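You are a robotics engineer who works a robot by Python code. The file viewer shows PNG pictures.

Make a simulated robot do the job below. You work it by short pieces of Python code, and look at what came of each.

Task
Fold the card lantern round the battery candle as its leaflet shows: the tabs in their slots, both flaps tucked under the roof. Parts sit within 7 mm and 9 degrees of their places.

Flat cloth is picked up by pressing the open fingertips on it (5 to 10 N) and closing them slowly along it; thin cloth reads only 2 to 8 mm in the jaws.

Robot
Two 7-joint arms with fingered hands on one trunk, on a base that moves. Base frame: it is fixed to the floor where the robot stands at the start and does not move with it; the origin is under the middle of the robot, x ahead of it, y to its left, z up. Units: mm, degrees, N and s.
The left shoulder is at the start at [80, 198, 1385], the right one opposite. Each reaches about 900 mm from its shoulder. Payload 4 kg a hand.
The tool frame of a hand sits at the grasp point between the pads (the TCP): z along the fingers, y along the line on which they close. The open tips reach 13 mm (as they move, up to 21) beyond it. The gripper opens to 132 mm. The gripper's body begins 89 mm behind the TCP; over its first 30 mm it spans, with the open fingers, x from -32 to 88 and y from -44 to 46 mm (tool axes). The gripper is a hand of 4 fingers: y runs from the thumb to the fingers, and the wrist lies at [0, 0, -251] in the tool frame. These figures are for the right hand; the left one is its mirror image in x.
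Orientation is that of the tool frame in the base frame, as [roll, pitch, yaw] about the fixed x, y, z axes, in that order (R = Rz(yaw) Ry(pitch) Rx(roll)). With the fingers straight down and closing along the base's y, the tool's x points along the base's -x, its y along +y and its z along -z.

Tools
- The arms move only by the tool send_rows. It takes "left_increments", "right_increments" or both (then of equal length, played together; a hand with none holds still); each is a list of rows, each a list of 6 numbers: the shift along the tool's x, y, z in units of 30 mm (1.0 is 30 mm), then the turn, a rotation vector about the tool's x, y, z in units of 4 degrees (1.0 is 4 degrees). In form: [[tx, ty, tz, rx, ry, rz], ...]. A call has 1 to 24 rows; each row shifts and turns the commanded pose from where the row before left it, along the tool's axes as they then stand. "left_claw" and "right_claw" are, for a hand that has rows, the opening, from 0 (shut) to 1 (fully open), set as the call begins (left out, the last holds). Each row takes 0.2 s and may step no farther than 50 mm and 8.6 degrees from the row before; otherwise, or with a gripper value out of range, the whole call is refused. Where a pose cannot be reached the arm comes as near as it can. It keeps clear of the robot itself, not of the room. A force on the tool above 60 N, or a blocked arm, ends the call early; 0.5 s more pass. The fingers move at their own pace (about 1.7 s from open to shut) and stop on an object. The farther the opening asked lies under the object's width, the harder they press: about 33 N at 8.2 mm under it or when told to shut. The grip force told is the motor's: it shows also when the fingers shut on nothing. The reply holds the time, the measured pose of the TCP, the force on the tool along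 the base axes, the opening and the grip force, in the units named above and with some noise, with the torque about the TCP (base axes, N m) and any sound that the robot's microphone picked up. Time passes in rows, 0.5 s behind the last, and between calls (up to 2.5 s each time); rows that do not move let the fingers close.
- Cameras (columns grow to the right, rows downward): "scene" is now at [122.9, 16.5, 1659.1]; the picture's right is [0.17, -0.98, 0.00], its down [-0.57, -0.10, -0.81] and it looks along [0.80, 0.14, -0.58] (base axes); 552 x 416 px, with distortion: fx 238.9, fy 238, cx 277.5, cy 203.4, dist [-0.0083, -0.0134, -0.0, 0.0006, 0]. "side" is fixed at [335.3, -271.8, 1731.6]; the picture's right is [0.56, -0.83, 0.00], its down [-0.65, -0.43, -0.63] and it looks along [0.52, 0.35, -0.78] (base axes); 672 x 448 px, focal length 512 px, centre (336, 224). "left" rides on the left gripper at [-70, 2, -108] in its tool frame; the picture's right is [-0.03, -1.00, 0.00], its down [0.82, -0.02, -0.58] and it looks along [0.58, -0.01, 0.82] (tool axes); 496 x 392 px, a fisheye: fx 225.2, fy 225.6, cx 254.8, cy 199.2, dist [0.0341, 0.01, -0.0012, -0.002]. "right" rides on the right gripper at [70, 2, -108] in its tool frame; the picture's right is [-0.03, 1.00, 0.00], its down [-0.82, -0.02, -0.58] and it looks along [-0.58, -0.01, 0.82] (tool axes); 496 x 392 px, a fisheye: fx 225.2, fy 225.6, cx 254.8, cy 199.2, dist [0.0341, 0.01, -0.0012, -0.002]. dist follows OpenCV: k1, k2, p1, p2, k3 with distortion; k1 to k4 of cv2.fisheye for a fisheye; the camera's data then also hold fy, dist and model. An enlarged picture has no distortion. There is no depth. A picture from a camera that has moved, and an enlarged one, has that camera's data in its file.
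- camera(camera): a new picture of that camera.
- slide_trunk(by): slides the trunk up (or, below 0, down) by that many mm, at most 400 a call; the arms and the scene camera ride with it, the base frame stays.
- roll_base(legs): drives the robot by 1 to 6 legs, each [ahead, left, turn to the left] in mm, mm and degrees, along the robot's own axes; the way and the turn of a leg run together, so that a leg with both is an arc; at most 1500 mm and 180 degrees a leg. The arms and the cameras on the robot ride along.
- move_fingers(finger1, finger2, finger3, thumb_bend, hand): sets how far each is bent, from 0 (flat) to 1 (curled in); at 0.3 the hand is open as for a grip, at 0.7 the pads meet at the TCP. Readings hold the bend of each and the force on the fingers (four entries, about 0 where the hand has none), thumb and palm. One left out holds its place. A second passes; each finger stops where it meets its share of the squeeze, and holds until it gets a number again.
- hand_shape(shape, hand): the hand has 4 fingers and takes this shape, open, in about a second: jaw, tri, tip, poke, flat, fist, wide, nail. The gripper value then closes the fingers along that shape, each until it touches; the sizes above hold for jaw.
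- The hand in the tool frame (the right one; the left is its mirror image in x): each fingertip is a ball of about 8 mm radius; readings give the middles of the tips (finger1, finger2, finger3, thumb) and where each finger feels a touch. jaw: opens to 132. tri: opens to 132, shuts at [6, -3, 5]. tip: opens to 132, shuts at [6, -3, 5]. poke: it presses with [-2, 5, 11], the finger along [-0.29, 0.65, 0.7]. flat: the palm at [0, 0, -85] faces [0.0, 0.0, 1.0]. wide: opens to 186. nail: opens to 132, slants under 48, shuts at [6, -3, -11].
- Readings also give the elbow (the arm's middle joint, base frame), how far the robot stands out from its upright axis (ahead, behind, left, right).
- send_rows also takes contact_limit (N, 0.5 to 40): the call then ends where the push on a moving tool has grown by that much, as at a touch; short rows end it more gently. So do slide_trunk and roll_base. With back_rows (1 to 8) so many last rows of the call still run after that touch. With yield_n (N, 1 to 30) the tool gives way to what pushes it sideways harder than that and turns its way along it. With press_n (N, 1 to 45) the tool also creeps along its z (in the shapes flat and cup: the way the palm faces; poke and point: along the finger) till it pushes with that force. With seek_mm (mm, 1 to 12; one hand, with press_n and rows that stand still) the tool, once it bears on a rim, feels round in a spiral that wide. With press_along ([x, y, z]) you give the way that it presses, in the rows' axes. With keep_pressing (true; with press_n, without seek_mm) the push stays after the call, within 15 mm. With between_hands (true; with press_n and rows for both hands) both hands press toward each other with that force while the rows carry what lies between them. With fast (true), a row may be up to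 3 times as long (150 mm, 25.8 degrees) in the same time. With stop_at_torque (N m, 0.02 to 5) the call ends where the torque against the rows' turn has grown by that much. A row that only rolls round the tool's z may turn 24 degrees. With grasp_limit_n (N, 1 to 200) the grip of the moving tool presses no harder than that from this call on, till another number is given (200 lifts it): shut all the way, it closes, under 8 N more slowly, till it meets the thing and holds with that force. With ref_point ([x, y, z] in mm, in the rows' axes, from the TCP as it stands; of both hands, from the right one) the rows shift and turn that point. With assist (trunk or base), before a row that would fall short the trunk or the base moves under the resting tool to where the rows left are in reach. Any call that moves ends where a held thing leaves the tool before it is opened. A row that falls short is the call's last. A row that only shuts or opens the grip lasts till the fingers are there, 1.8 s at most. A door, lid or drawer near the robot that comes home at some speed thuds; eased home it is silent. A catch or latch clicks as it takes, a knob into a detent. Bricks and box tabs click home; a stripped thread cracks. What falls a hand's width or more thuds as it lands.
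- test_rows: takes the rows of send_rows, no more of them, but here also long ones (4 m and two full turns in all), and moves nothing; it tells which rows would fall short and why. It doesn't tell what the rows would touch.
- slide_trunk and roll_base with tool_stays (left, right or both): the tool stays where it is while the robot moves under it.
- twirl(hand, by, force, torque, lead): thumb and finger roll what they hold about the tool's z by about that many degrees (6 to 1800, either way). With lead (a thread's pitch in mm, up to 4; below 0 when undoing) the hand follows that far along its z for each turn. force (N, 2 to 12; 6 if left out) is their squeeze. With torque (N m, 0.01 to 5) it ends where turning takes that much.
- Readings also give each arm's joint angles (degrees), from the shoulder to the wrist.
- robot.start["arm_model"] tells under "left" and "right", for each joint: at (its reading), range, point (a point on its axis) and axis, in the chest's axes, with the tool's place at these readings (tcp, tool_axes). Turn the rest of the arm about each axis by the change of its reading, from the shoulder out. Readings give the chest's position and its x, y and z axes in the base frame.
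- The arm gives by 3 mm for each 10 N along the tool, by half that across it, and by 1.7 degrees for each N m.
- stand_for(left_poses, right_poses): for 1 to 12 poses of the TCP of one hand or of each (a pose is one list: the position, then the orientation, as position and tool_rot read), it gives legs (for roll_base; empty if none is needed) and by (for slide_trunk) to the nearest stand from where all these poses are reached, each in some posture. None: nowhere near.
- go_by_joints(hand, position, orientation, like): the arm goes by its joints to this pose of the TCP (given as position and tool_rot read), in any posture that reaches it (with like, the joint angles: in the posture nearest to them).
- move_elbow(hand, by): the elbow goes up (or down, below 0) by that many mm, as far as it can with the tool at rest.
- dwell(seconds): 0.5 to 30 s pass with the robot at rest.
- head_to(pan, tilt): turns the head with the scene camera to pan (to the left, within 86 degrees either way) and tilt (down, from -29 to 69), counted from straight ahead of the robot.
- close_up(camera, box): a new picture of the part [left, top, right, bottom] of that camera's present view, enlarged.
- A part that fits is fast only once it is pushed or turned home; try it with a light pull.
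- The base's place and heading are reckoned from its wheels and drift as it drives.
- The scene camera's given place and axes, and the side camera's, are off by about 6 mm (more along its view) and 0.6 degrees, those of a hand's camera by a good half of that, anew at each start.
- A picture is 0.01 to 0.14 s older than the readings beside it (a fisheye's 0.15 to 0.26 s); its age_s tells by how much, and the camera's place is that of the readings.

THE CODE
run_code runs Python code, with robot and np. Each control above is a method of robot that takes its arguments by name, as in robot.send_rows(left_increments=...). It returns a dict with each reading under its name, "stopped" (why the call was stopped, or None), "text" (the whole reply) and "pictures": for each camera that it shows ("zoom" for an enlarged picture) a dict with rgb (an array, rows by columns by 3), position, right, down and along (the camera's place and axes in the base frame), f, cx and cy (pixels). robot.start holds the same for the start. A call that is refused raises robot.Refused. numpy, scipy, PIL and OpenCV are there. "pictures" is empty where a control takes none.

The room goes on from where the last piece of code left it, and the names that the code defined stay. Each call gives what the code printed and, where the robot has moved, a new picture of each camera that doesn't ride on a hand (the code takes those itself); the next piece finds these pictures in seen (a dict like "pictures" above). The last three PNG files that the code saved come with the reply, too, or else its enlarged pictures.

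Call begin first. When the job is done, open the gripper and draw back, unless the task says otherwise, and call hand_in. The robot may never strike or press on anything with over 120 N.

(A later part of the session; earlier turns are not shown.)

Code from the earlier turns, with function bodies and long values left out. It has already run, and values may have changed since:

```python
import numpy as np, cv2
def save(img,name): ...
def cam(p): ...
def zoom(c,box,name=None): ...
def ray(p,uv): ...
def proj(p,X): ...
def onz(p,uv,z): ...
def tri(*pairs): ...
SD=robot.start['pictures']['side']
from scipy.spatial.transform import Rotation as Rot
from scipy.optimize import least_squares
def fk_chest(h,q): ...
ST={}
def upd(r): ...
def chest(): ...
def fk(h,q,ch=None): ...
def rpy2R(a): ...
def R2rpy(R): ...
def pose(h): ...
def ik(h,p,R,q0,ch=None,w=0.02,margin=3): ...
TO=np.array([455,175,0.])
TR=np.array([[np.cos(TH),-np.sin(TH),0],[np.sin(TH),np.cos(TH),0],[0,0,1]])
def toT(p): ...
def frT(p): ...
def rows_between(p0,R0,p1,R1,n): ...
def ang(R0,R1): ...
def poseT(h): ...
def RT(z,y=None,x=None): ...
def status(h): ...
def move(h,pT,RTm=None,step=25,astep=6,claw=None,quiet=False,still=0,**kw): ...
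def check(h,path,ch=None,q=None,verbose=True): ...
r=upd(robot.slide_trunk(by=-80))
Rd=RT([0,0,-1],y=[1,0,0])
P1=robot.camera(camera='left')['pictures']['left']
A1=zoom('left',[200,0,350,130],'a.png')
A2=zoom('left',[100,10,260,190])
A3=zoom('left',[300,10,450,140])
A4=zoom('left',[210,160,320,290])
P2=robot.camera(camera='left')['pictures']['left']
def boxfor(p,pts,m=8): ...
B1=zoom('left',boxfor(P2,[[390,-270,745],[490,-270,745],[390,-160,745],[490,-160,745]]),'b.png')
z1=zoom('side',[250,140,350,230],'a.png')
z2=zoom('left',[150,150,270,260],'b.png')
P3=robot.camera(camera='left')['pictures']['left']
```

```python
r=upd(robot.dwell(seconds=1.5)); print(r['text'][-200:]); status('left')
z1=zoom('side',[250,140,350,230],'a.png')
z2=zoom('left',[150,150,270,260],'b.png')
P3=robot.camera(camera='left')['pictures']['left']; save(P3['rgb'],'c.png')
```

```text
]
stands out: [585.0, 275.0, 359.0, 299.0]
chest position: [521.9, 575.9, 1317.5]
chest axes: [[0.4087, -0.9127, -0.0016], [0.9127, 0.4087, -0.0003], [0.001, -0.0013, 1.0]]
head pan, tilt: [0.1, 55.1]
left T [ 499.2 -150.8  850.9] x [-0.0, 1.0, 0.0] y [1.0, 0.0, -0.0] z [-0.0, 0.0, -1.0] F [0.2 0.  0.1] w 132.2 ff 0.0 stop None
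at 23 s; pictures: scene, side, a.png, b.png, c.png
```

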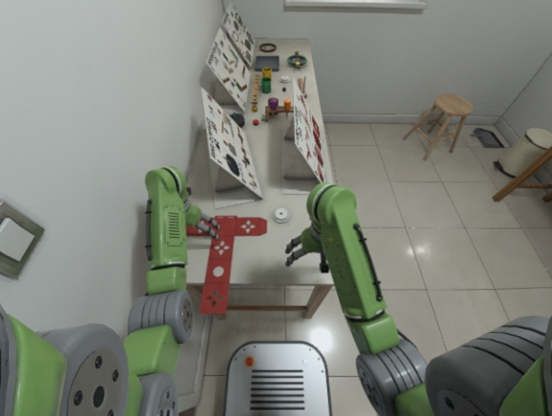

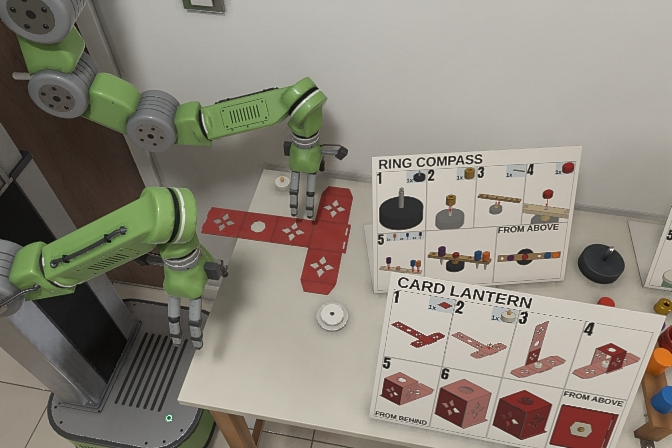

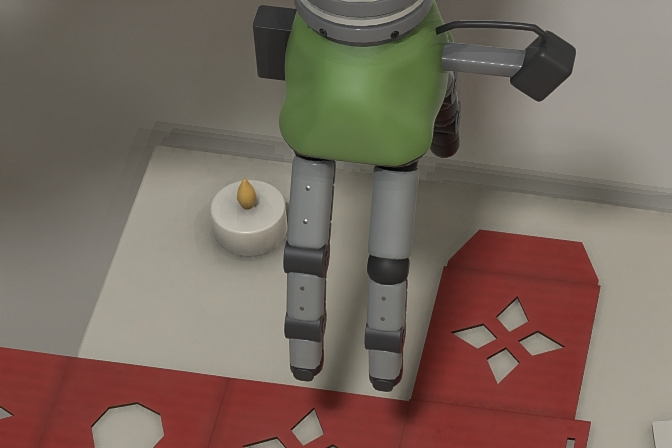

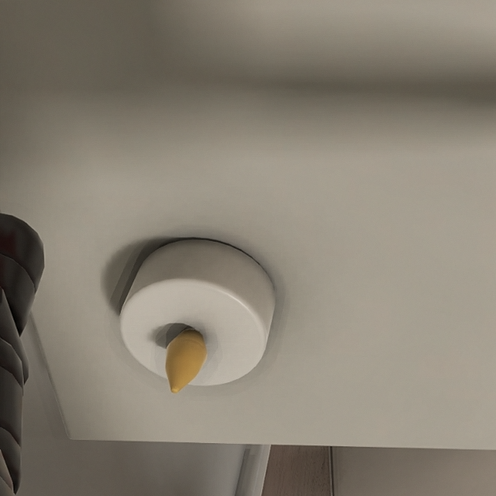

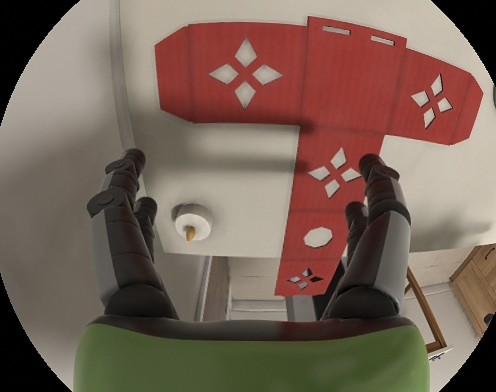

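```python
X,e=tri((z1,(246,179)),(z2,(175,393))); print('flame',toT(X),e)
def ortho(pics,x0,x1,y0,y1,z,s=3,grid=20,name=None):
    # picture: right = -Y? keep simple: columns = -X (robot view: left is +X), rows = +Y (toward robot)
    xs=np.arange(x1,x0,-1/s); ys=np.arange(y0,y1,1/s)
    XX,YY=np.meshgrid(xs,ys); W=np.stack([XX.ravel(),YY.ravel(),np.full(XX.size,z)],1)@TR.T+TO
    out=np.zeros(XX.shape+(3,),np.uint8)
    for p in pics:
        uv=proj(p,W).reshape(XX.shape+(2,)).astype(np.float32)
        im=cv2.remap(p['rgb'],uv[...,0],uv[...,1],cv2.INTER_LINEAR)
        H,Wd=p['rgb'].shape[:2]; m=(uv[...,0]>=0)&(uv[...,0]<Wd-1)&(uv[...,1]>=0)&(uv[...,1]<H-1)
        out[m]=im[m]
    out=np.ascontiguousarray(out)
    if grid:
        for x in range(int(np.ceil(x0/grid))*grid,int(x1)+1,grid):
            c=int((x1-x)*s); cv2.line(out,(c,0),(c,8),(0,0,255),1); cv2.putText(out,str(x),(c-12,20),0,0.35,(0,0,255),1)
            for y in range(int(np.ceil(y0/grid))*grid,int(y1)+1,grid): cv2.circle(out,(c,int((y-y0)*s)),1,(0,255,255),-1)
        for y in range(int(np.ceil(y0/grid))*grid,int(y1)+1,grid):
            c=int((y-y0)*s); cv2.putText(out,str(y),(0,c+4),0,0.35,(0,0,255),1)
    if name: save(out,name)
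    return out
o=ortho([P1,A4,A3,A2,A1],260,600,-280,90,781,s=3,name='a.png')
```

```text
flame [555.1 -78.7 822.6] [0.5, 0.5]
at 23 s; pictures: a.png
```

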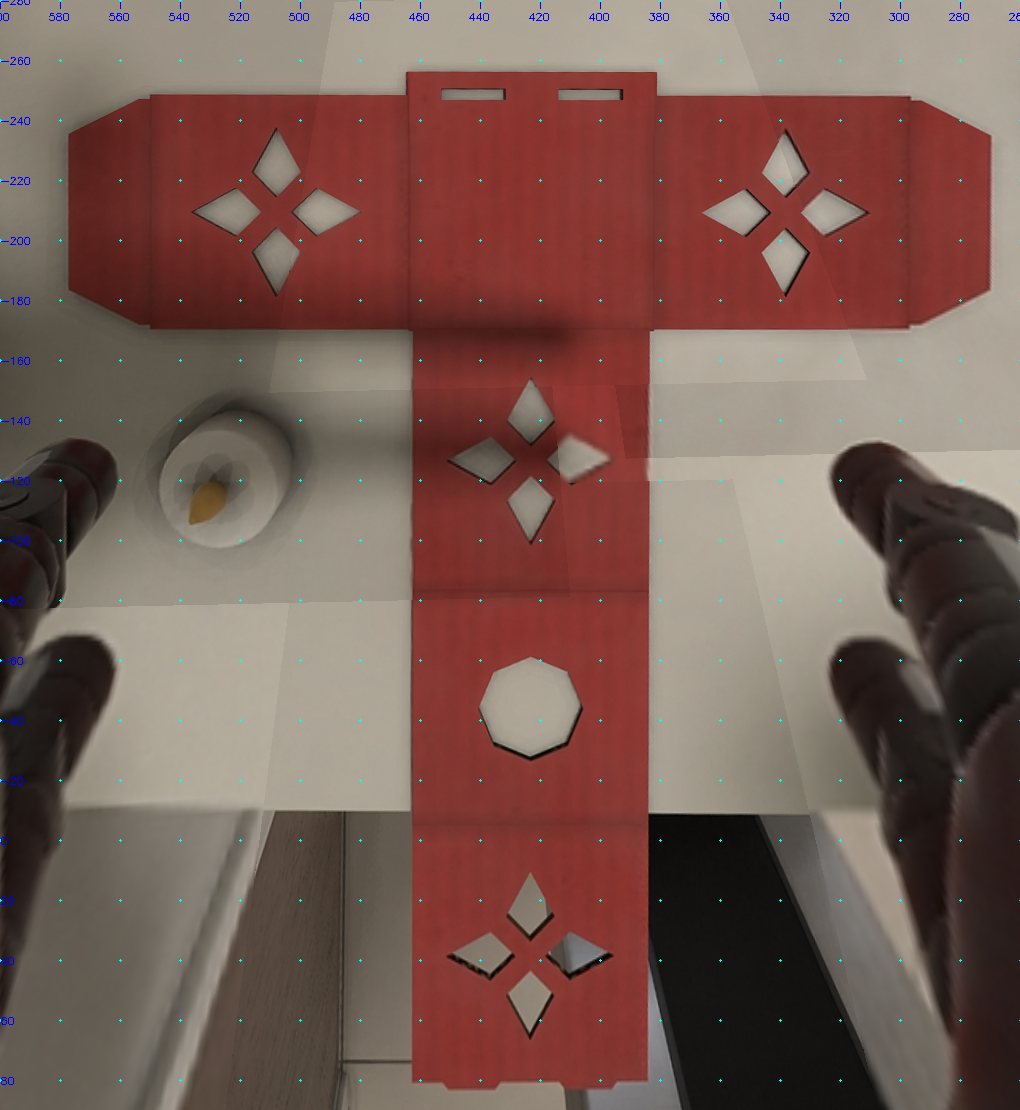

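```python
move('left',[430,-70,930],Rd)
def roll(h,deg,step=15,**kw):
    n=int(np.ceil(abs(deg)/step)); r=upd(robot.send_rows(**{h+'_increments':[[0,0,0,0,0,deg/n/4]]*n},**kw)); status(h); print(ST[h+'_joint angles']); return r
r=roll('left',-270,claw=None) if False else roll('left',-270)
def snap(h,name=None):
    p=robot.camera(camera=h)['pictures'][h]
    if name: save(p['rgb'],name)
    return p
P4=snap('left','a.png')
```

```text
left T [429.7 -67.3 929.4] x [-0.0, 1.0, -0.0] y [1.0, 0.0, 0.0] z [0.0, -0.0, -1.0] F [-0.5  0.2 -0.5] w 132.2 ff 0.1 stop None
left T [430.1 -70.2 928.3] x [1.0, 0.01, -0.0] y [0.01, -1.0, -0.0] z [-0.0, 0.0, -1.0] F [-1.   0.1 -0.1] w 132.2 ff 0.1 stop None
[1.5, -31.1, 67.9, 81.5, 104.7, 165.1, 103.7]
at 29 s; pictures: scene, side, a.png
```

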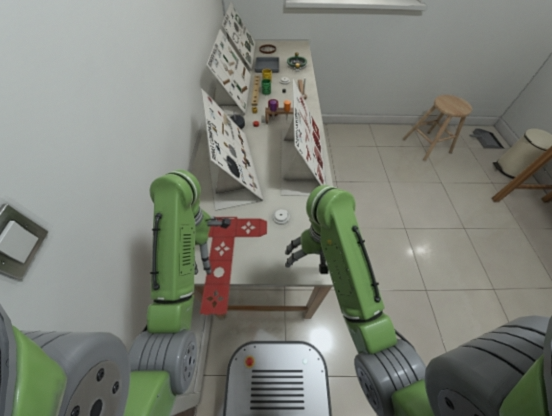

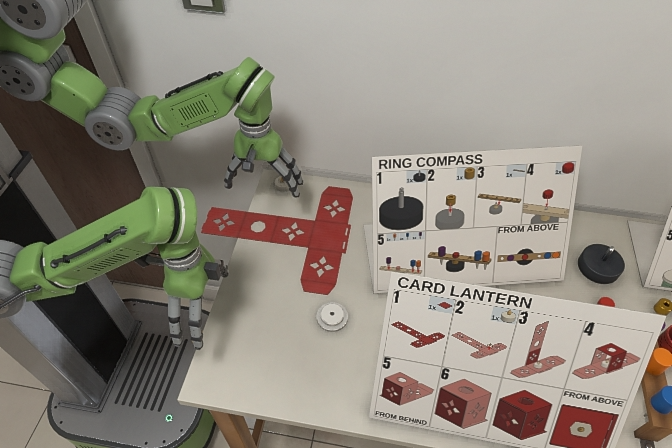

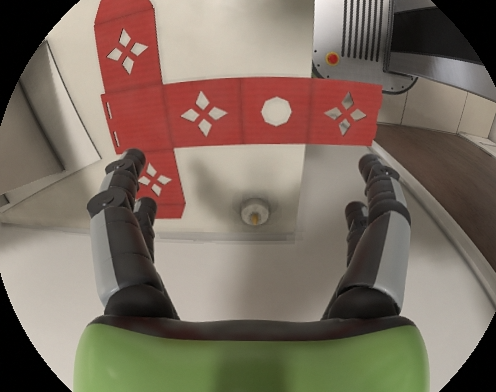

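```python
C1=zoom('left',boxfor(P4,[[380,-260,781],[470,-260,781],[380,-160,781],[470,-160,781]]))
C2=zoom('left',boxfor(P4,[[380,-160,781],[470,-160,781],[380,0,781],[470,0,781]]))
C3=zoom('left',boxfor(P4,[[510,-130,781],[610,-130,781],[510,0,781],[610,0,830]]))
C4=zoom('left',boxfor(P4,[[380,-20,781],[470,-20,781],[380,90,781],[470,90,781]]))
ortho([P4,C4,C1,C2,C3],360,640,-280,100,781,s=2.5,name='a.png')
Rc=RT([0,0,-1],x=[1,0,0])
move('left',[345,-85,830],Rc,claw=0.1,still=3)
r=move('left',[345,-85,780],Rc,step=3,contact_limit=2.5); print(r['text'])
```

```text
left T [344.4 -84.3 830.4] x [1.0, 0.0, 0.0] y [0.0, -1.0, -0.0] z [-0.0, 0.0, -1.0] F [ 0.6 -0.6  0. ] w 14.1 ff 0.1 stop None
left T [345.1 -82.8 794.7] x [1.0, -0.01, 0.0] y [-0.01, -1.0, 0.01] z [0.0, -0.01, -1.0] F [-0.3 -0.4 -0.4] w 13.9 ff 0.1 stop stopped in row 14 (left hand): the force on the tool changed by as much as was asked; the commanded pose now lies on the row's line, as far along as the tool got
clock: 34.3
left_position: [803.6, 241.6, 794.7]
left_tool_rot: [179.7, -0.1, 23.9]
left_force: [-0.1, -0.5, -0.4]
left_torque: [-0.03, -0.02, 0.03]
left_gripper_width: 13.9
left_finger_force: 0.1
left_shape: jaw
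left_bend: [0.66, 0.66, 0.66, 0.66]
left_finger forces: [0.0, 0.1, 0.1, 0.1, 0.0, 0.0]
left_fingertips: [[-17.5, 15.4, 4.9], [18.1, 14.4, 5.3], [18.1, -14.9, 5.8], [-17.8, -14.2, 4.8]]
left_joint angles: [-12.7, -14.1, 31.4, 85.8, 133.6, 128.9, 146.1]
left_elbow: [742.1, 543.1, 1012.8]
right_position: [578.7, 192.5, 922.7]
right_tool_rot: [180.0, -0.1, 114.1]
right_force: [-0.3, -0.6, 0.2]
right_torque: [-0.02, 0.0, -0.02]
right_gripper_width: 131.9
right_finger_force: 0.0
right_shape: jaw
right_bend: [0.3, 0.3, 0.3, 0.3]
right_finger forces: [0.1, 0.1, 0.0, 0.0, 0.1, 0.0]
right_fingertips: [[18.0, 74.4, 4.7], [-18.0, 74.0, 5.1], [-18.2, -74.1, 5.1], [17.8, -74.6, 5.0]]
right_joint angles: [-17.8, -36.7, 69.3, 84.5, 108.8, 160.7, 36.6]
right_elbow: [388.3, 409.4, 1068.1]
left joints allow a turn about the tool's z of: [330.0, -30.0]
trunk travel left (down, up): [-734.0, 106.0]
robot x, y, heading: [518.5, 581.5, -66.2]
stands out: [481.0, 275.0, 279.0, 297.0]
chest position: [520.7, 574.2, 1324.5]
chest axes: [[0.4087, -0.9127, -0.0017], [0.9127, 0.4087, 0.0], [0.0007, -0.0015, 1.0]]
head pan, tilt: [0.1, 55.1]
stopped in row 14 (left hand): the force on the tool changed by as much as was asked; the commanded pose now lies on the row's line, as far along as the tool got
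at 34 s; pictures: scene, side, a.png
```

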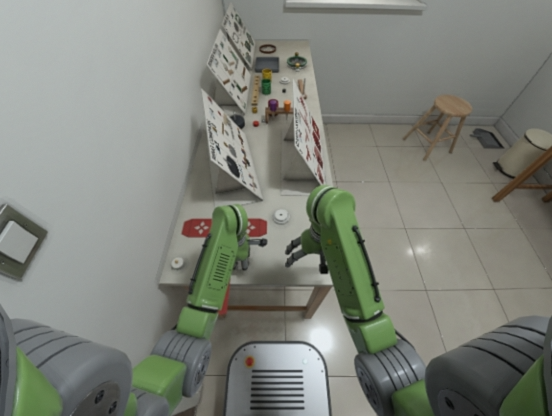

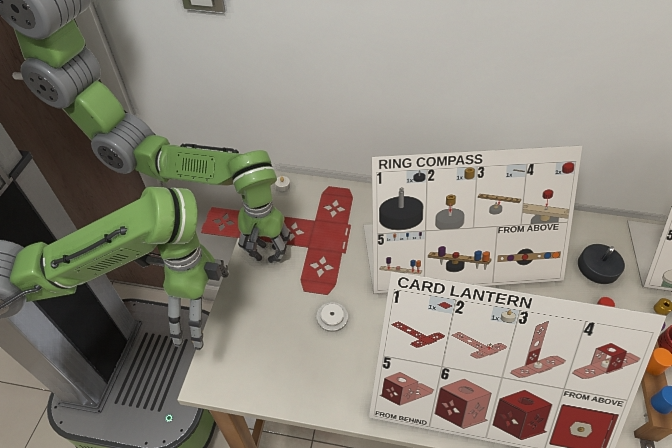

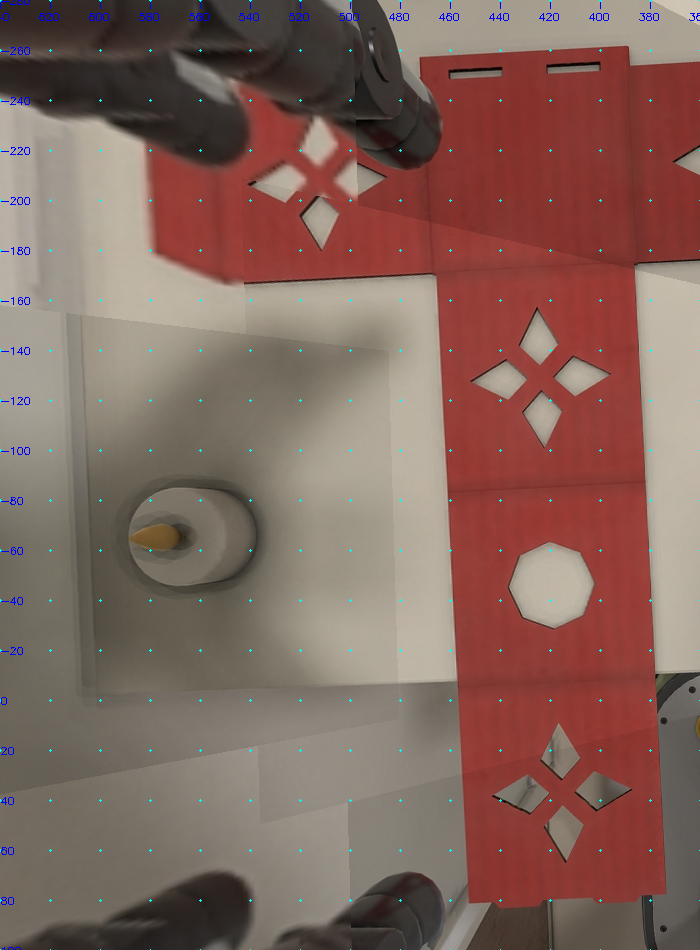

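```python
ZT=781.
move('left',[345,-83,860],Rc,quiet=True)
a=np.radians(7); Rk=RT([np.sin(a),0,-np.cos(a)],x=[1,0,0])
move('left',[545,-79,860],Rk,claw=0.5,still=4)
print(ST['left_joint angles'],ST['stands out'])
P5=snap('left','a.png')
D1=zoom('left',boxfor(P5,[[525,-110,781],[590,-110,781],[525,-45,781],[590,-45,830]]),'b.png')
ortho([P5,D1],480,640,-160,0,801,s=4,name='c.png',grid=10)
```

```text
left T [546. -77. 857.] x [0.99, 0.01, 0.12] y [0.01, -1.0, -0.0] z [0.12, 0.0, -0.99] F [-0.7  0.6  0.2] w 65.3 ff 0.0 stop None
[15.6, -18.3, 44.4, 86.6, 116.0, 143.9, 105.3] [487.0, 275.0, 350.0, 298.0]
at 39 s; pictures: scene, side, a.png, b.png, c.png
```

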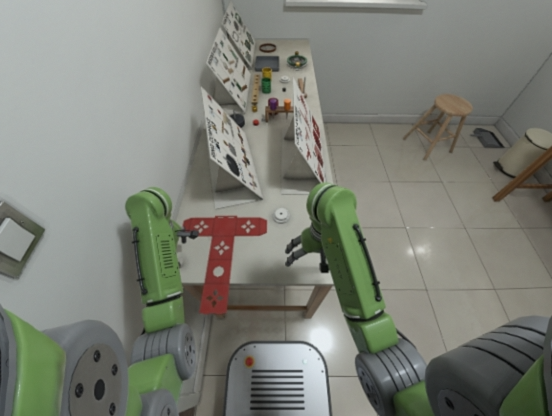

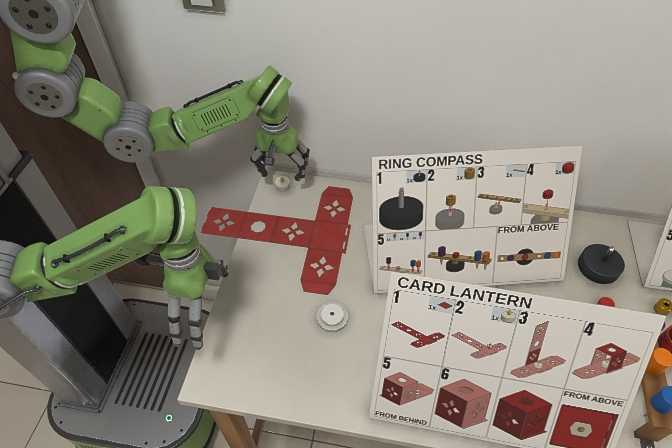

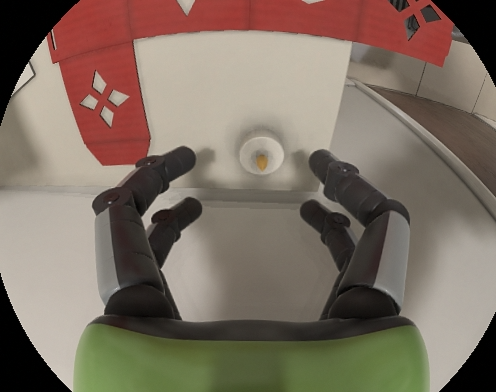

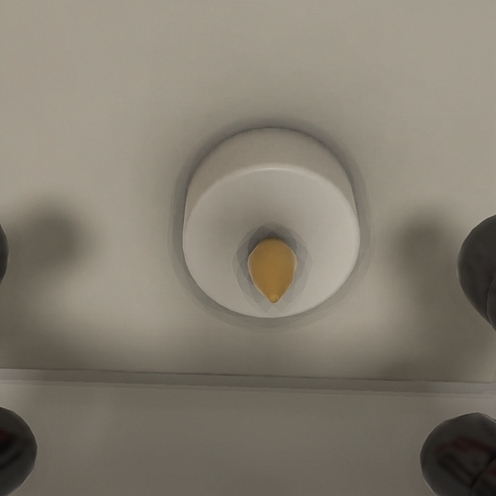

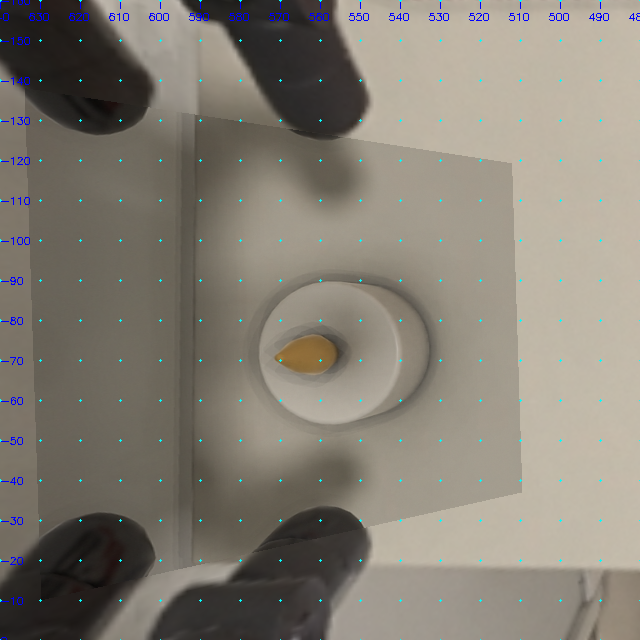

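```python
def view(h,boxes_pts):
    P=snap(h); p,R=pose(h); out=[]
    for pts in boxes_pts:
        try:
            b=boxfor(P,pts)
            if b[2]-b[0]>20 and b[3]-b[1]>20: out.append(zoom(h,b))
        except Exception as e: print(e)
    return dict(P=P,Z=out,p=p,R=R,h=h)
def rect(x0,x1,y0,y1,z=782): return [[x0,y0,z],[x1,y0,z],[x0,y1,z],[x1,y1,z]]
CARD=[rect(380,470,-260,-165),rect(465,580,-255,-165),rect(265,385,-255,-165),rect(380,470,-170,-10),rect(380,470,-10,90)]
VL=[]
move('left',[430,-170,880],Rc,claw=1,still=4); VL.append(view('left',CARD)); save(VL[-1]['P']['rgb'],'a.png')
move('left',[430,-170,880],RT([0,0,-1],x=[0,-1,0]),still=4); VL.append(view('left',CARD)); save(VL[-1]['P']['rgb'],'b.png')
move('left',[420,-170,880],RT([0,0,-1],x=[-1,0,0]),still=4); VL.append(view('left',CARD)); save(VL[-1]['P']['rgb'],'c.png')
move('left',[420,-170,880],RT([0,0,-1],x=[-0.3,1,0]),still=4); VL.append(view('left',CARD))
print(ST['left_joint angles'])
```

```text
left T [ 426.8 -170.4  882. ] x [1.0, -0.0, 0.0] y [-0.0, -1.0, 0.01] z [0.0, -0.01, -1.0] F [-0.8 -0.3 -0.8] w 132.3 ff 0.1 stop None
left T [ 433.7 -170.7  880.7] x [-0.0, -1.0, -0.01] y [-1.0, 0.0, 0.0] z [-0.0, 0.01, -1.0] F [-0.8  0.2  0.2] w 132.3 ff 0.0 stop None
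left T [ 418.1 -169.9  880. ] x [-1.0, -0.01, -0.0] y [-0.01, 1.0, -0.0] z [0.0, -0.0, -1.0] F [ 0.   0.  -0.8] w 132.3 ff 0.0 stop None
left T [ 420.2 -170.1  880.5] x [-0.28, 0.96, -0.01] y [0.96, 0.28, -0.0] z [-0.0, -0.01, -1.0] F [-0.6  0.7 -0.2] w 132.3 ff 0.0 stop None
[-0.2, -15.3, 76.7, 40.3, 135.2, 126.5, -118.0]
at 52 s; pictures: scene, side, a.png, b.png, c.png
```

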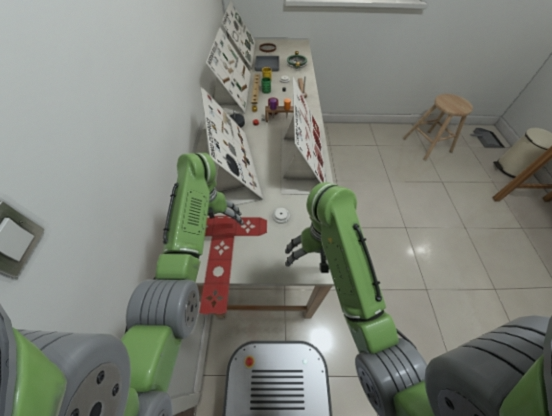

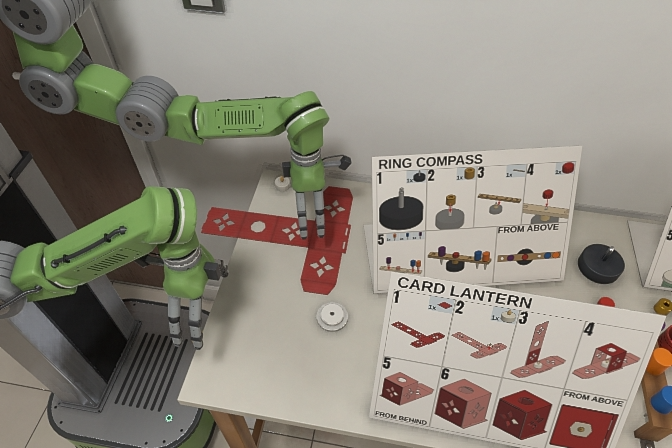

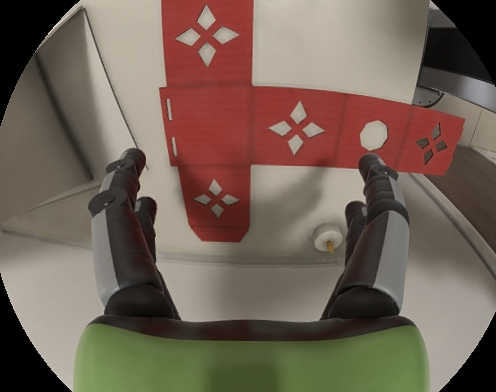

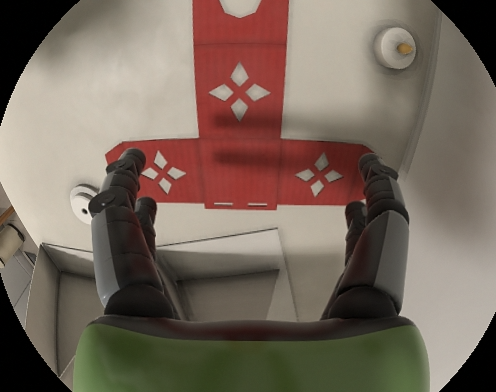

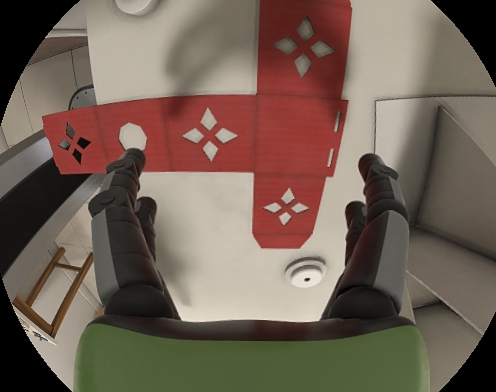

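```python
def redness(im):
    f=im.astype(np.float32); return np.clip(((f[...,0]-f[...,1])/(f[...,0]+f[...,1]+8)-0.12)/0.2,0,1)
S_=4
TPL=ortho([P1,A4,A3,A2,A1],250,610,-290,110,781,s=S_,grid=0); TPLr=redness(TPL)
feats={'farD':(508,-209.5,33),'nearD':(338,-209.5,33),'backD':(423,-126.5,33),'hole':(423,-44,22),'frontD':(423,38.5,33),'slotL':(452,-249,16),'slotR':(394,-249,16),'cL':(463,-170.5,14),'cR':(383,-170.5,14)}
def match(V,z=782.5):
    O=redness(ortho([V['P']]+V['Z'][::-1],250,610,-290,110,z,s=S_,grid=0)); res={}
    for k,(x,y,r) in feats.items():
        c=int((610-x)*S_); rr=int((y+290)*S_); R_=r*S_; m=12*S_
        t=TPLr[rr-R_:rr+R_,c-R_:c+R_]; w=O[max(0,rr-R_-m):rr+R_+m,max(0,c-R_-m):c+R_+m]
        s=cv2.matchTemplate(w,t,cv2.TM_CCOEFF_NORMED); _,mx,_,loc=cv2.minMaxLoc(s)
        if mx>0.88: res[k]=(np.array([x-(loc[0]-m)/S_,y+(loc[1]-m)/S_,z]),mx)
    return res
obs=[]
for V in VL:
    m=match(V); print({k:(np.round(v[0][:2]-feats[k][:2],1).tolist()) for k,v in m.items()})
    for k,v in m.items(): obs.append((V['P'],k,frT(v[0])))
def camR(p):
    Rm=np.stack([p['right'],p['down'],p['along']],1); U,_,Vt=np.linalg.svd(Rm); return U@Vt
def corr(p,d):
    Rm=camR(p); q=dict(p); q['position']=np.array(p['position'])+Rm@d[:3]; R2=Rm@Rot.from_rotvec(np.radians(d[3:6])).as_matrix()
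    q['right'],q['down'],q['along']=R2.T; return q
def solvecal(obs,card0=None):
    def f(x):
        d=x[:6]; dx,dy,th,sc,zz=x[6:]; out=[]
        for p,k,W in obs:
            Rm=camR(p); dc=Rm.T@(W-np.array(p['position'])); q=corr(p,d); dd=camR(q)@dc; o=q['position']
            X=toT(o+dd*(782.3+zz-o[2])/dd[2])[:2]
            F=np.array(feats[k][:2])-[423,-209.5]; c,s=np.cos(np.radians(th)),np.sin(np.radians(th))
            F=(1+sc/100)*np.array([c*F[0]-s*F[1],s*F[0]+c*F[1]])+[423+dx,-209.5+dy]
            out+=list(X-F)
        out+=list(d[:3]/3*0.7)+list(d[3:]/0.35*0.7)+[zz/0.7*0.7]
        if card0 is not None: out+=list((x[6:]-card0)*20)
        return np.array(out)
    s=least_squares(f,np.zeros(11)); return s.x,np.sqrt(np.mean(s.fun[:2*len(obs)]**2))
xL,e=solvecal(obs); print(np.round(xL,2).tolist(),e)
```

```text
{'farD': [-3.5, -4.8], 'nearD': [-1.8, -4.8], 'backD': [-2.8, -5.5], 'hole': [-3.0, -6.8], 'frontD': [-2.8, -7.2], 'slotL': [-2.8, -4.5], 'slotR': [-1.8, -4.5], 'cL': [-2.8, -5.2], 'cR': [-2.0, -5.2]}
{'farD': [-6.5, -3.0], 'backD': [-5.8, -3.8], 'slotL': [-6.0, -3.0], 'slotR': [-5.0, -3.2], 'cL': [-5.8, -3.8], 'cR': [-5.5, -3.8]}
{'farD': [-5.2, 0.5], 'nearD': [-3.0, 0.5], 'backD': [-4.2, 0.0], 'frontD': [-4.8, 0.0], 'slotL': [-4.5, 1.0], 'slotR': [-3.5, 1.0], 'cL': [-4.5, 0.0], 'cR': [-4.0, 0.0]}
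{'farD': [-2.2, 0.5], 'nearD': [-1.0, 0.2], 'backD': [-1.8, 0.0], 'hole': [-1.8, -0.5], 'frontD': [-1.8, -0.5], 'slotL': [-1.8, 0.8], 'slotR': [-1.0, 0.8], 'cL': [-1.8, 0.2], 'cR': [-1.2, 0.0]}
[1.51, -0.62, 0.31, 0.16, 0.18, 0.3, -3.46, -1.78, -0.1, -1.09, 0.02] 0.37833555126291746
at 52 s; pictures: none, as the robot has not moved
```

```python
CAL={'left':xL[:6].copy(),'right':np.zeros(6)}
def fix(c,p): return corr(p,CAL[c]) if c in CAL else p
def zoom(c,box,name=None):
    p=robot.close_up(camera=c,box=[float(b) for b in box])['pictures']['zoom']
    if name: save(p['rgb'],name)
    return fix(c,p)
def snap(h,name=None):
    p=robot.camera(camera=h)['pictures'][h]
    if name: save(p['rgb'],name)
    return fix(h,p)
def goto(h,pT,Rm=None,tol=0.7,n=2,**kw):
    if Rm is None: Rm=poseT(h)[1]
    r=move(h,pT,Rm,quiet=True,still=2,**kw)
    kw.pop('claw',None)
    for i in range(n):
        if r['stopped']: break
        p,R=poseT(h)
        if np.linalg.norm(p-np.array(pT))<tol and ang(R,Rm)<0.4: break
        r=move(h,pT,Rm,quiet=True,still=2,**kw)
    status(h); return r
move('left',[430,-110,880],RT([0,0,-1],x=[-1,0,0]),quiet=True)
r=roll('left',-180)
goto('left',[548,-76,850],Rk,claw=0.5)
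upd(robot.dwell(seconds=0.5))
P5=snap('left','a.png')
D1=zoom('left',boxfor(P5,[[525,-110,781],[590,-110,781],[525,-45,781],[590,-45,830]]))
ortho([P5,D1],500,620,-130,-20,798,s=5,name='c.png',grid=10)
```

```text
left T [ 431.  -109.6  880.1] x [1.0, -0.0, 0.0] y [-0.0, -1.0, -0.01] z [0.0, 0.01, -1.0] F [-0.1  0.4  0.2] w 132.3 ff 0.1 stop None
[1.4, -13.8, 44.7, 83.6, 115.5, 153.2, 114.2]
left T [550.2 -76.  849.3] x [0.99, -0.0, 0.12] y [-0.0, -1.0, -0.0] z [0.12, 0.0, -0.99] F [1.1 0.2 0.6] w 66.1 ff 0.1 stop None
at 62 s; pictures: scene, side, a.png, c.png
```

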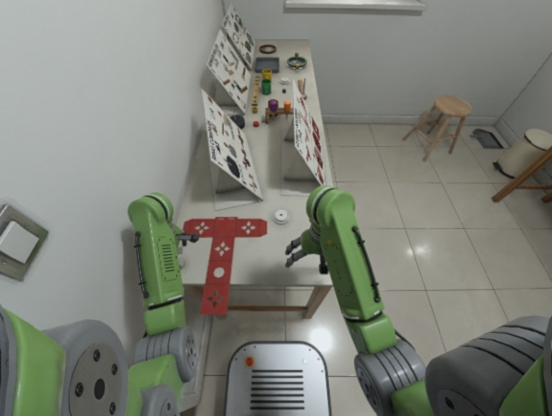

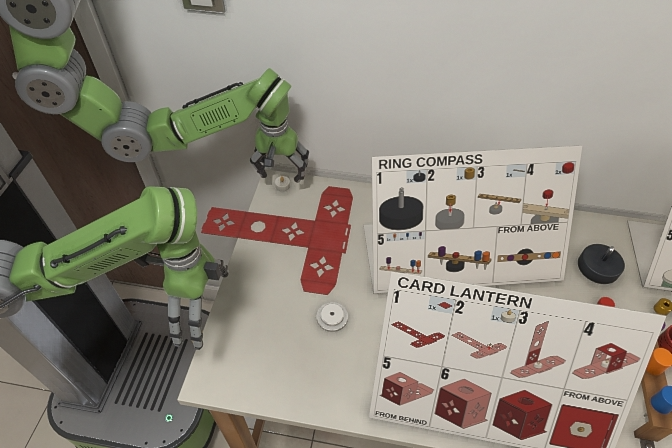

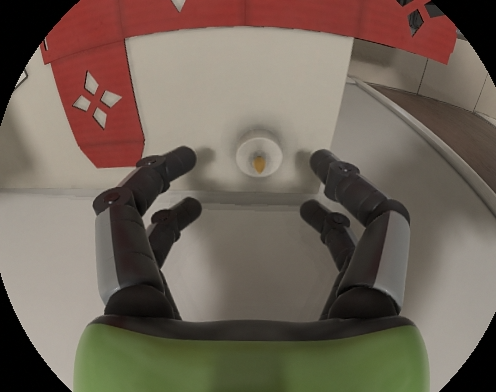

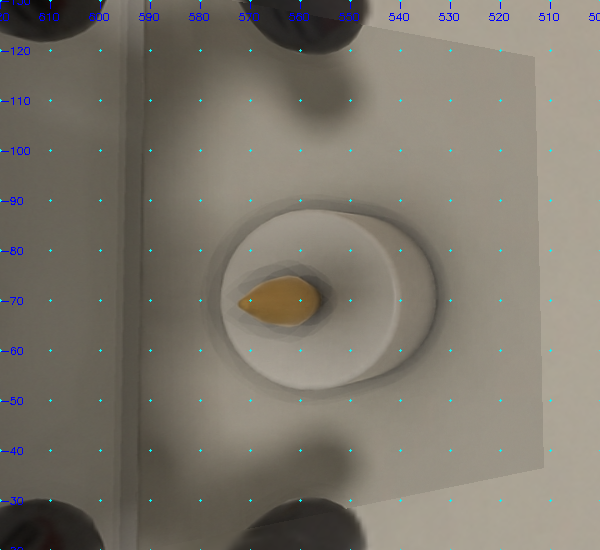

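```python
move('left',[557.4,-70.2,825],Rk,still=2)
move('left',[557.4,-70.2,798],Rk,step=5,contact_limit=3,still=2)
snap('left','a.png');
```

```text
left T [558.5 -70.4 825.5] x [0.99, -0.0, 0.12] y [-0.0, -1.0, -0.0] z [0.12, 0.0, -0.99] F [ 0.6 -1.1  0. ] w 66.1 ff 0.0 stop None
left T [556.8 -69.5 798.2] x [0.99, 0.0, 0.11] y [-0.0, -1.0, 0.0] z [0.11, -0.0, -0.99] F [-0.3  0.9  0. ] w 66.1 ff 0.0 stop None
at 65 s; pictures: scene, side, a.png
```

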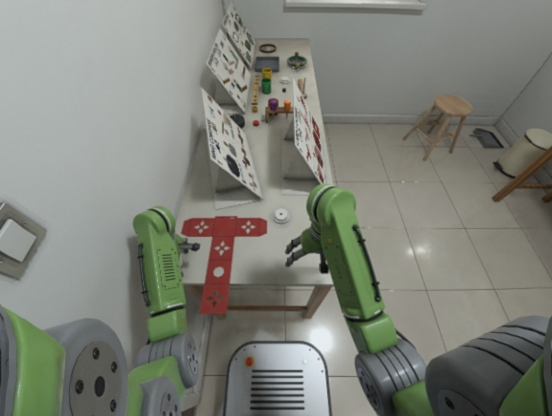

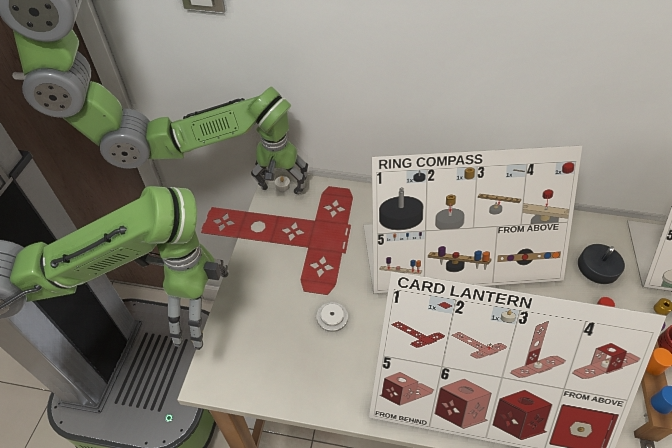

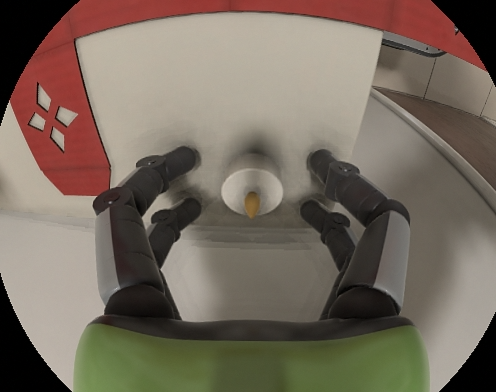

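```python
Z6=[0.]*6
def grip(h,c,n=3,**kw):
    r=upd(robot.send_rows(**{h+'_increments':[Z6]*n,h+'_claw':c},**kw)); status(h); print(ST[h+'_finger forces'],ST[h+'_fingertips']); return r
def rel(h,dT,n=None,step=10,still=2,quiet=False,claw=None,**kw):
    p,R=poseT(h); d=np.array(dT,float); n=n or int(max(1,np.ceil(np.linalg.norm(d)/step)))
    rows=[[float(v) for v in R.T@d/n/30]+[0.,0.,0.]]*n+[Z6]*still
    for i in range(0,len(rows),24):
        a={h+'_increments':rows[i:i+24]}
        if claw is not None: a[h+'_claw']=claw
        r=upd(robot.send_rows(**a,**kw))
        if r['stopped']: break
    if not quiet or r['stopped']: status(h)
    return r
grip('left',0,n=10,grasp_limit_n=5)
snap('left','a.png')
rel('left',[0,0,15],step=4)
print(ST['left_finger forces'])
snap('left','b.png'); zoom('side',[250,140,330,220],'c.png');
```

```text
left T [556.7 -69.6 798.1] x [0.99, 0.0, 0.11] y [-0.0, -1.0, 0.0] z [0.11, -0.0, -0.99] F [-0.1  0.4  0.4] w 17.2 ff 5.0 stop None
[3.8, 4.5, 4.5, 0.0, 3.4, 0.0] [[-17.4, 15.9, 4.4], [18.5, 17.7, 5.1], [17.7, -17.5, 5.1], [-19.1, -13.5, 4.6]]
left T [555.6 -67.9 812.8] x [0.99, 0.0, 0.11] y [-0.0, -1.0, 0.0] z [0.11, -0.0, -0.99] F [-0.1  0.4 -0.6] w 17.2 ff 5.1 stop None
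[3.8, 4.4, 4.5, 0.0, 3.6, 0.0]
at 70 s; pictures: scene, side, a.png, b.png, c.png
```

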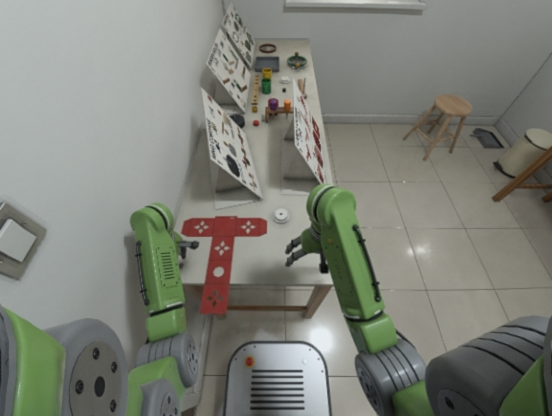

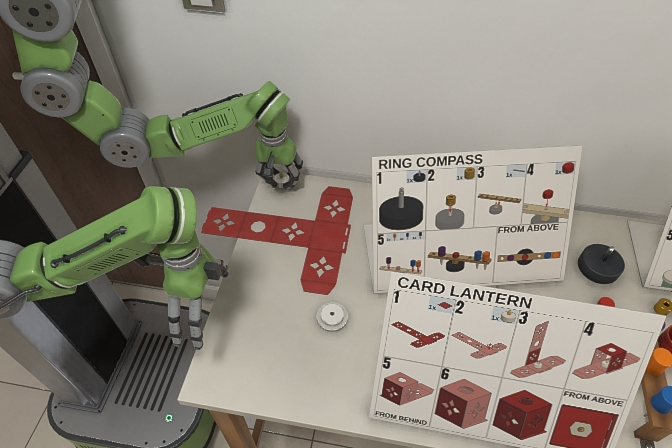

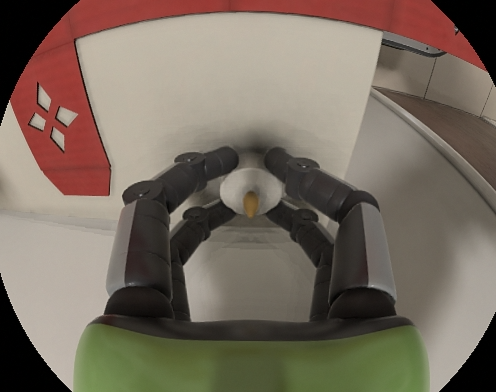

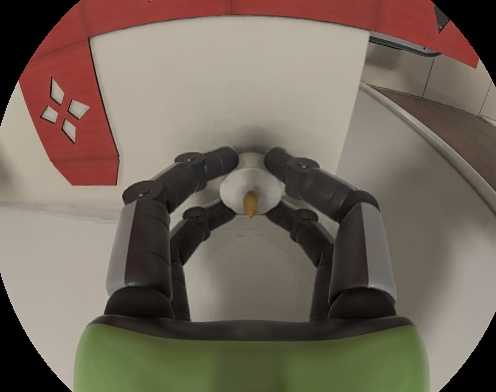

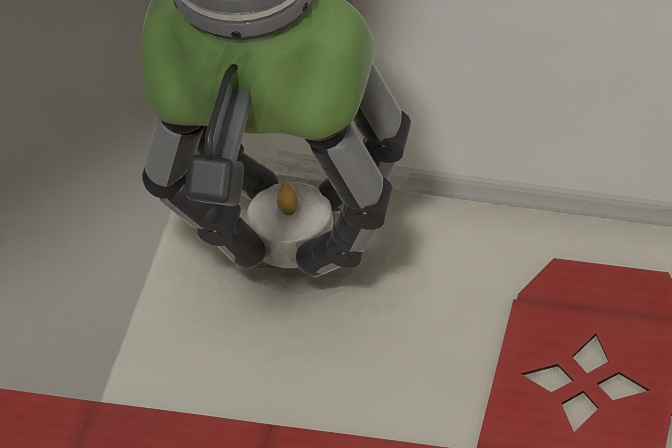

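```python
move('left',[545,-80,840],Rk,step=15,quiet=True)
move('left',[417.7,-210.7,840],Rk,step=20,quiet=True)
move('left',[417.7,-210.7,806],Rk,step=8,still=3)
P=snap('left','a.png'); D=zoom('left',boxfor(P,rect(375,465,-260,-165)))
ortho([P,D],360,480,-270,-150,782.3,s=5,name='b.png',grid=10)
p,_=poseT('left'); ortho([P,D],360,480,-270,-150,p[2],s=5,name='c.png',grid=10);
```

```text
left T [ 417.6 -209.6  806.7] x [0.99, -0.0, 0.12] y [-0.0, -1.0, 0.0] z [0.12, -0.0, -0.99] F [0.4 0.1 0.3] w 16.6 ff 5.3 stop None
at 75 s; pictures: scene, side, a.png, b.png, c.png
```

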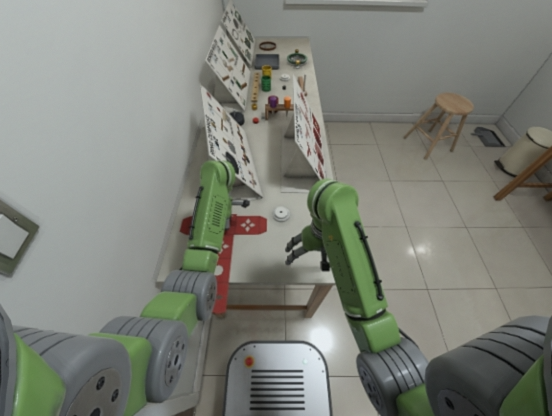

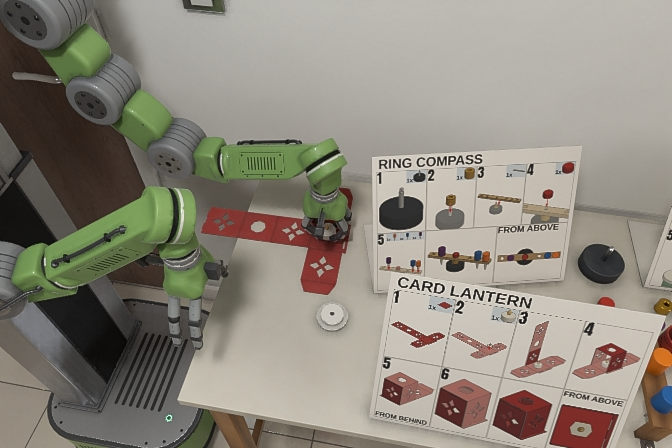

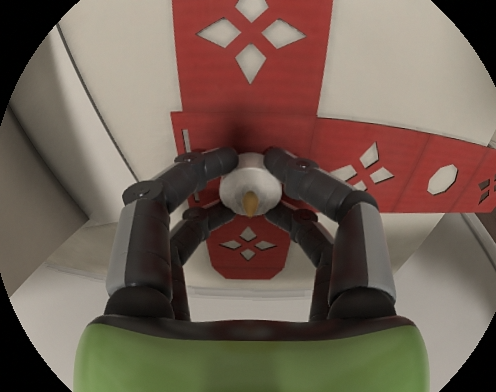

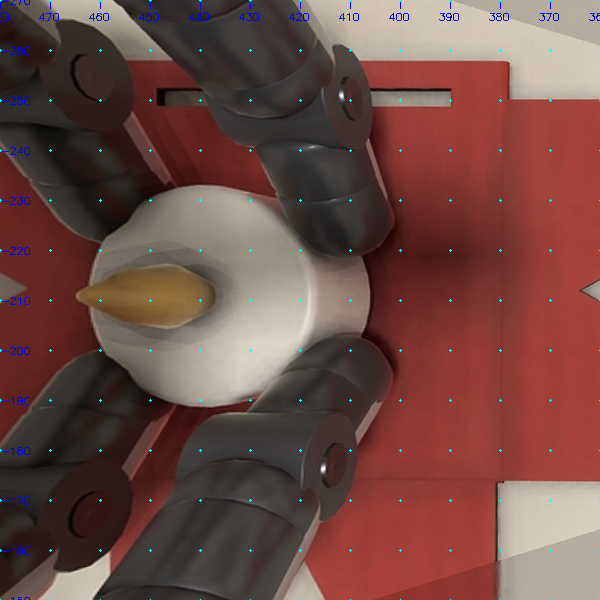

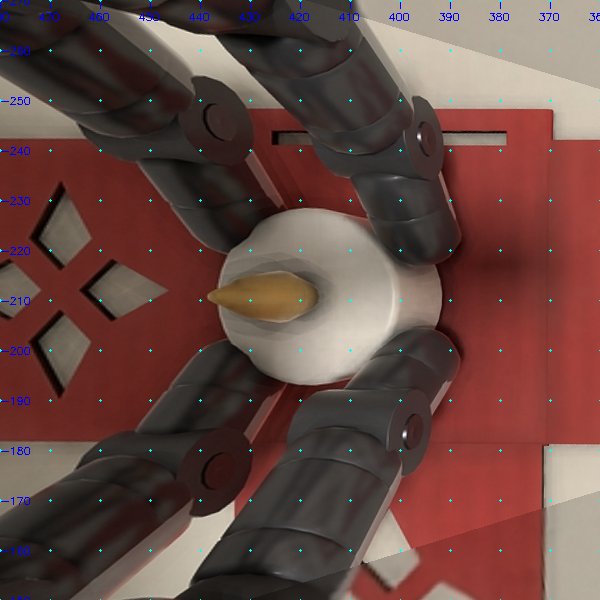

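```python
rel('left',[0.5,-1,-9],step=1.5,contact_limit=2)
grip('left',0.4,n=4)
rel('left',[-6,0,70],still=3)
P=snap('left','a.png'); D=zoom('left',boxfor(P,rect(375,465,-260,-165)))
ortho([P,D],360,480,-270,-150,799.3,s=5,name='b.png',grid=10);
```

```text
left T [ 419.9 -210.4  799.4] x [0.99, -0.0, 0.12] y [-0.0, -1.0, 0.0] z [0.12, -0.0, -0.99] F [ 0.  -0.9  1. ] w 16.6 ff 5.1 stop stopped in row 8 (left hand): the force on the tool changed by as much as was asked; the commanded pose now lies on the row's line, as far along as the tool got
left T [ 419.9 -210.2  799.3] x [0.99, -0.0, 0.12] y [-0.0, -1.0, 0.0] z [0.12, -0.0, -0.99] F [ 0.7 -0.7  0.2] w 53.0 ff 0.1 stop None
[0.0, 0.1, 0.1, 0.1, 0.1, 0.0] [[-17.7, 34.8, 4.3], [18.4, 34.7, 5.2], [18.4, -34.1, 5.0], [-17.7, -33.9, 5.3]]
left T [ 412.9 -210.8  868.9] x [0.99, -0.0, 0.12] y [-0.0, -1.0, 0.0] z [0.12, -0.0, -0.99] F [-0.6  0.8  0.6] w 53.0 ff 0.1 stop None
at 82 s; pictures: scene, side, a.png, b.png
```

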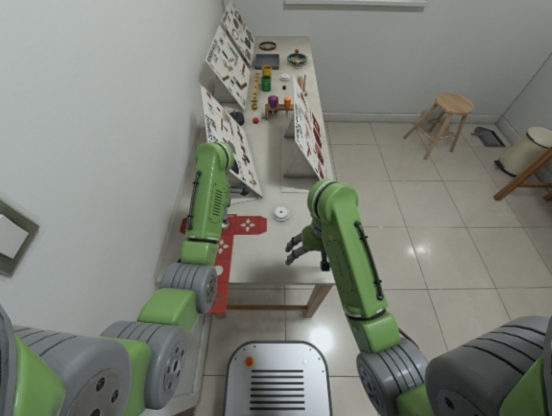

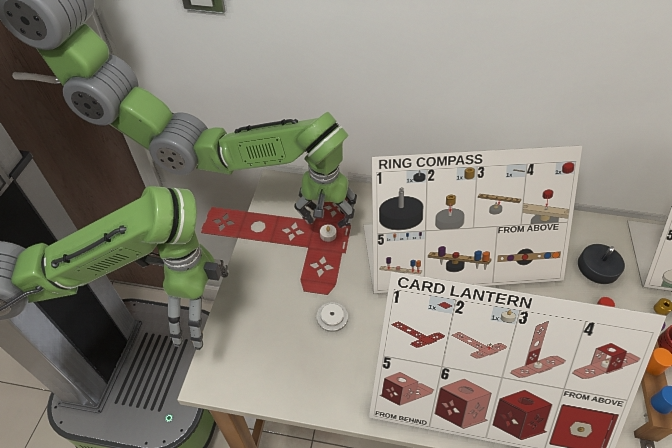

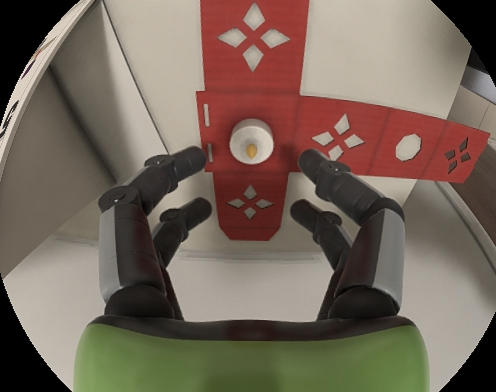

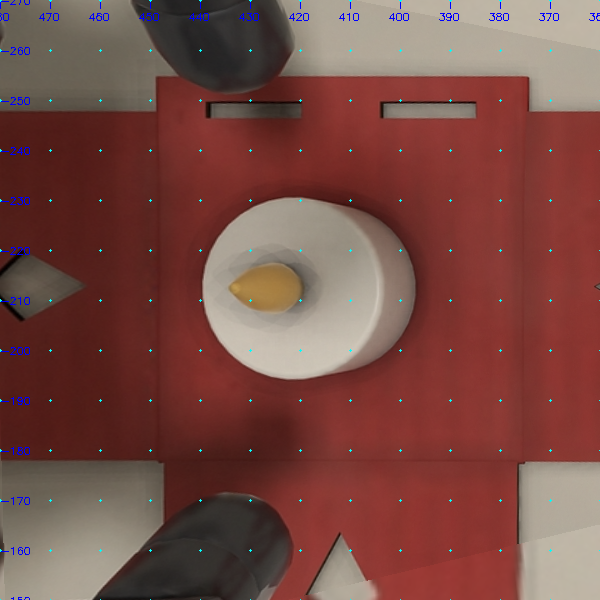

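```python
move('left',[470,-130,890],Rc,claw=0.0,quiet=True,grasp_limit_n=5)
Rp=RT([0,0,-1],x=[0,-1,0])
move('left',[525,-130,890],Rp,still=2)
VR=[]
move('right',[340,-130,880],RT([0,0,-1],x=[0,1,0]),still=4); VR.append(view('right',CARD)); save(VR[-1]['P']['rgb'],'a.png'); print(ST['right_joint angles'])
move('right',[340,-130,880],RT([0,0,-1],x=[-1,0,0]),still=4); VR.append(view('right',CARD)); save(VR[-1]['P']['rgb'],'b.png'); print(ST['right_joint angles'])
move('right',[340,-130,880],RT([0,0,-1],x=[-0.4,-1,0]),still=4); VR.append(view('right',CARD)); save(VR[-1]['P']['rgb'],'c.png'); print(ST['right_joint angles'])
```

```text
left T [ 523.5 -131.6  889.5] x [0.01, -1.0, -0.01] y [-1.0, -0.01, 0.01] z [-0.01, 0.01, -1.0] F [-0.2 -0.1 -0.7] w 0.2 ff 4.7 stop None
right T [ 336.8 -128.4  881.5] x [0.0, 1.0, 0.0] y [1.0, -0.0, 0.0] z [0.0, 0.0, -1.0] F [0.3 0.3 0.2] w 131.9 ff 0.1 stop None
[-38.8, 16.2, 30.2, 61.6, 127.5, 138.0, 76.2]
right T [ 342.  -129.4  877.8] x [-1.0, -0.0, -0.0] y [-0.0, 1.0, 0.0] z [0.0, 0.0, -1.0] F [0.2 0.2 0. ] w 131.9 ff 0.1 stop None
[-39.0, 13.1, 40.3, 50.8, 132.0, 131.6, -9.3]
right T [ 340.  -130.6  881.3] x [-0.37, -0.93, 0.0] y [-0.93, 0.37, 0.0] z [-0.0, -0.0, -1.0] F [-0.4 -0.4  0.4] w 131.9 ff 0.0 stop None
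[-38.9, 9.9, 49.6, 42.6, 134.3, 127.5, -75.1]
at 98 s; pictures: scene, side, a.png, b.png, c.png
```

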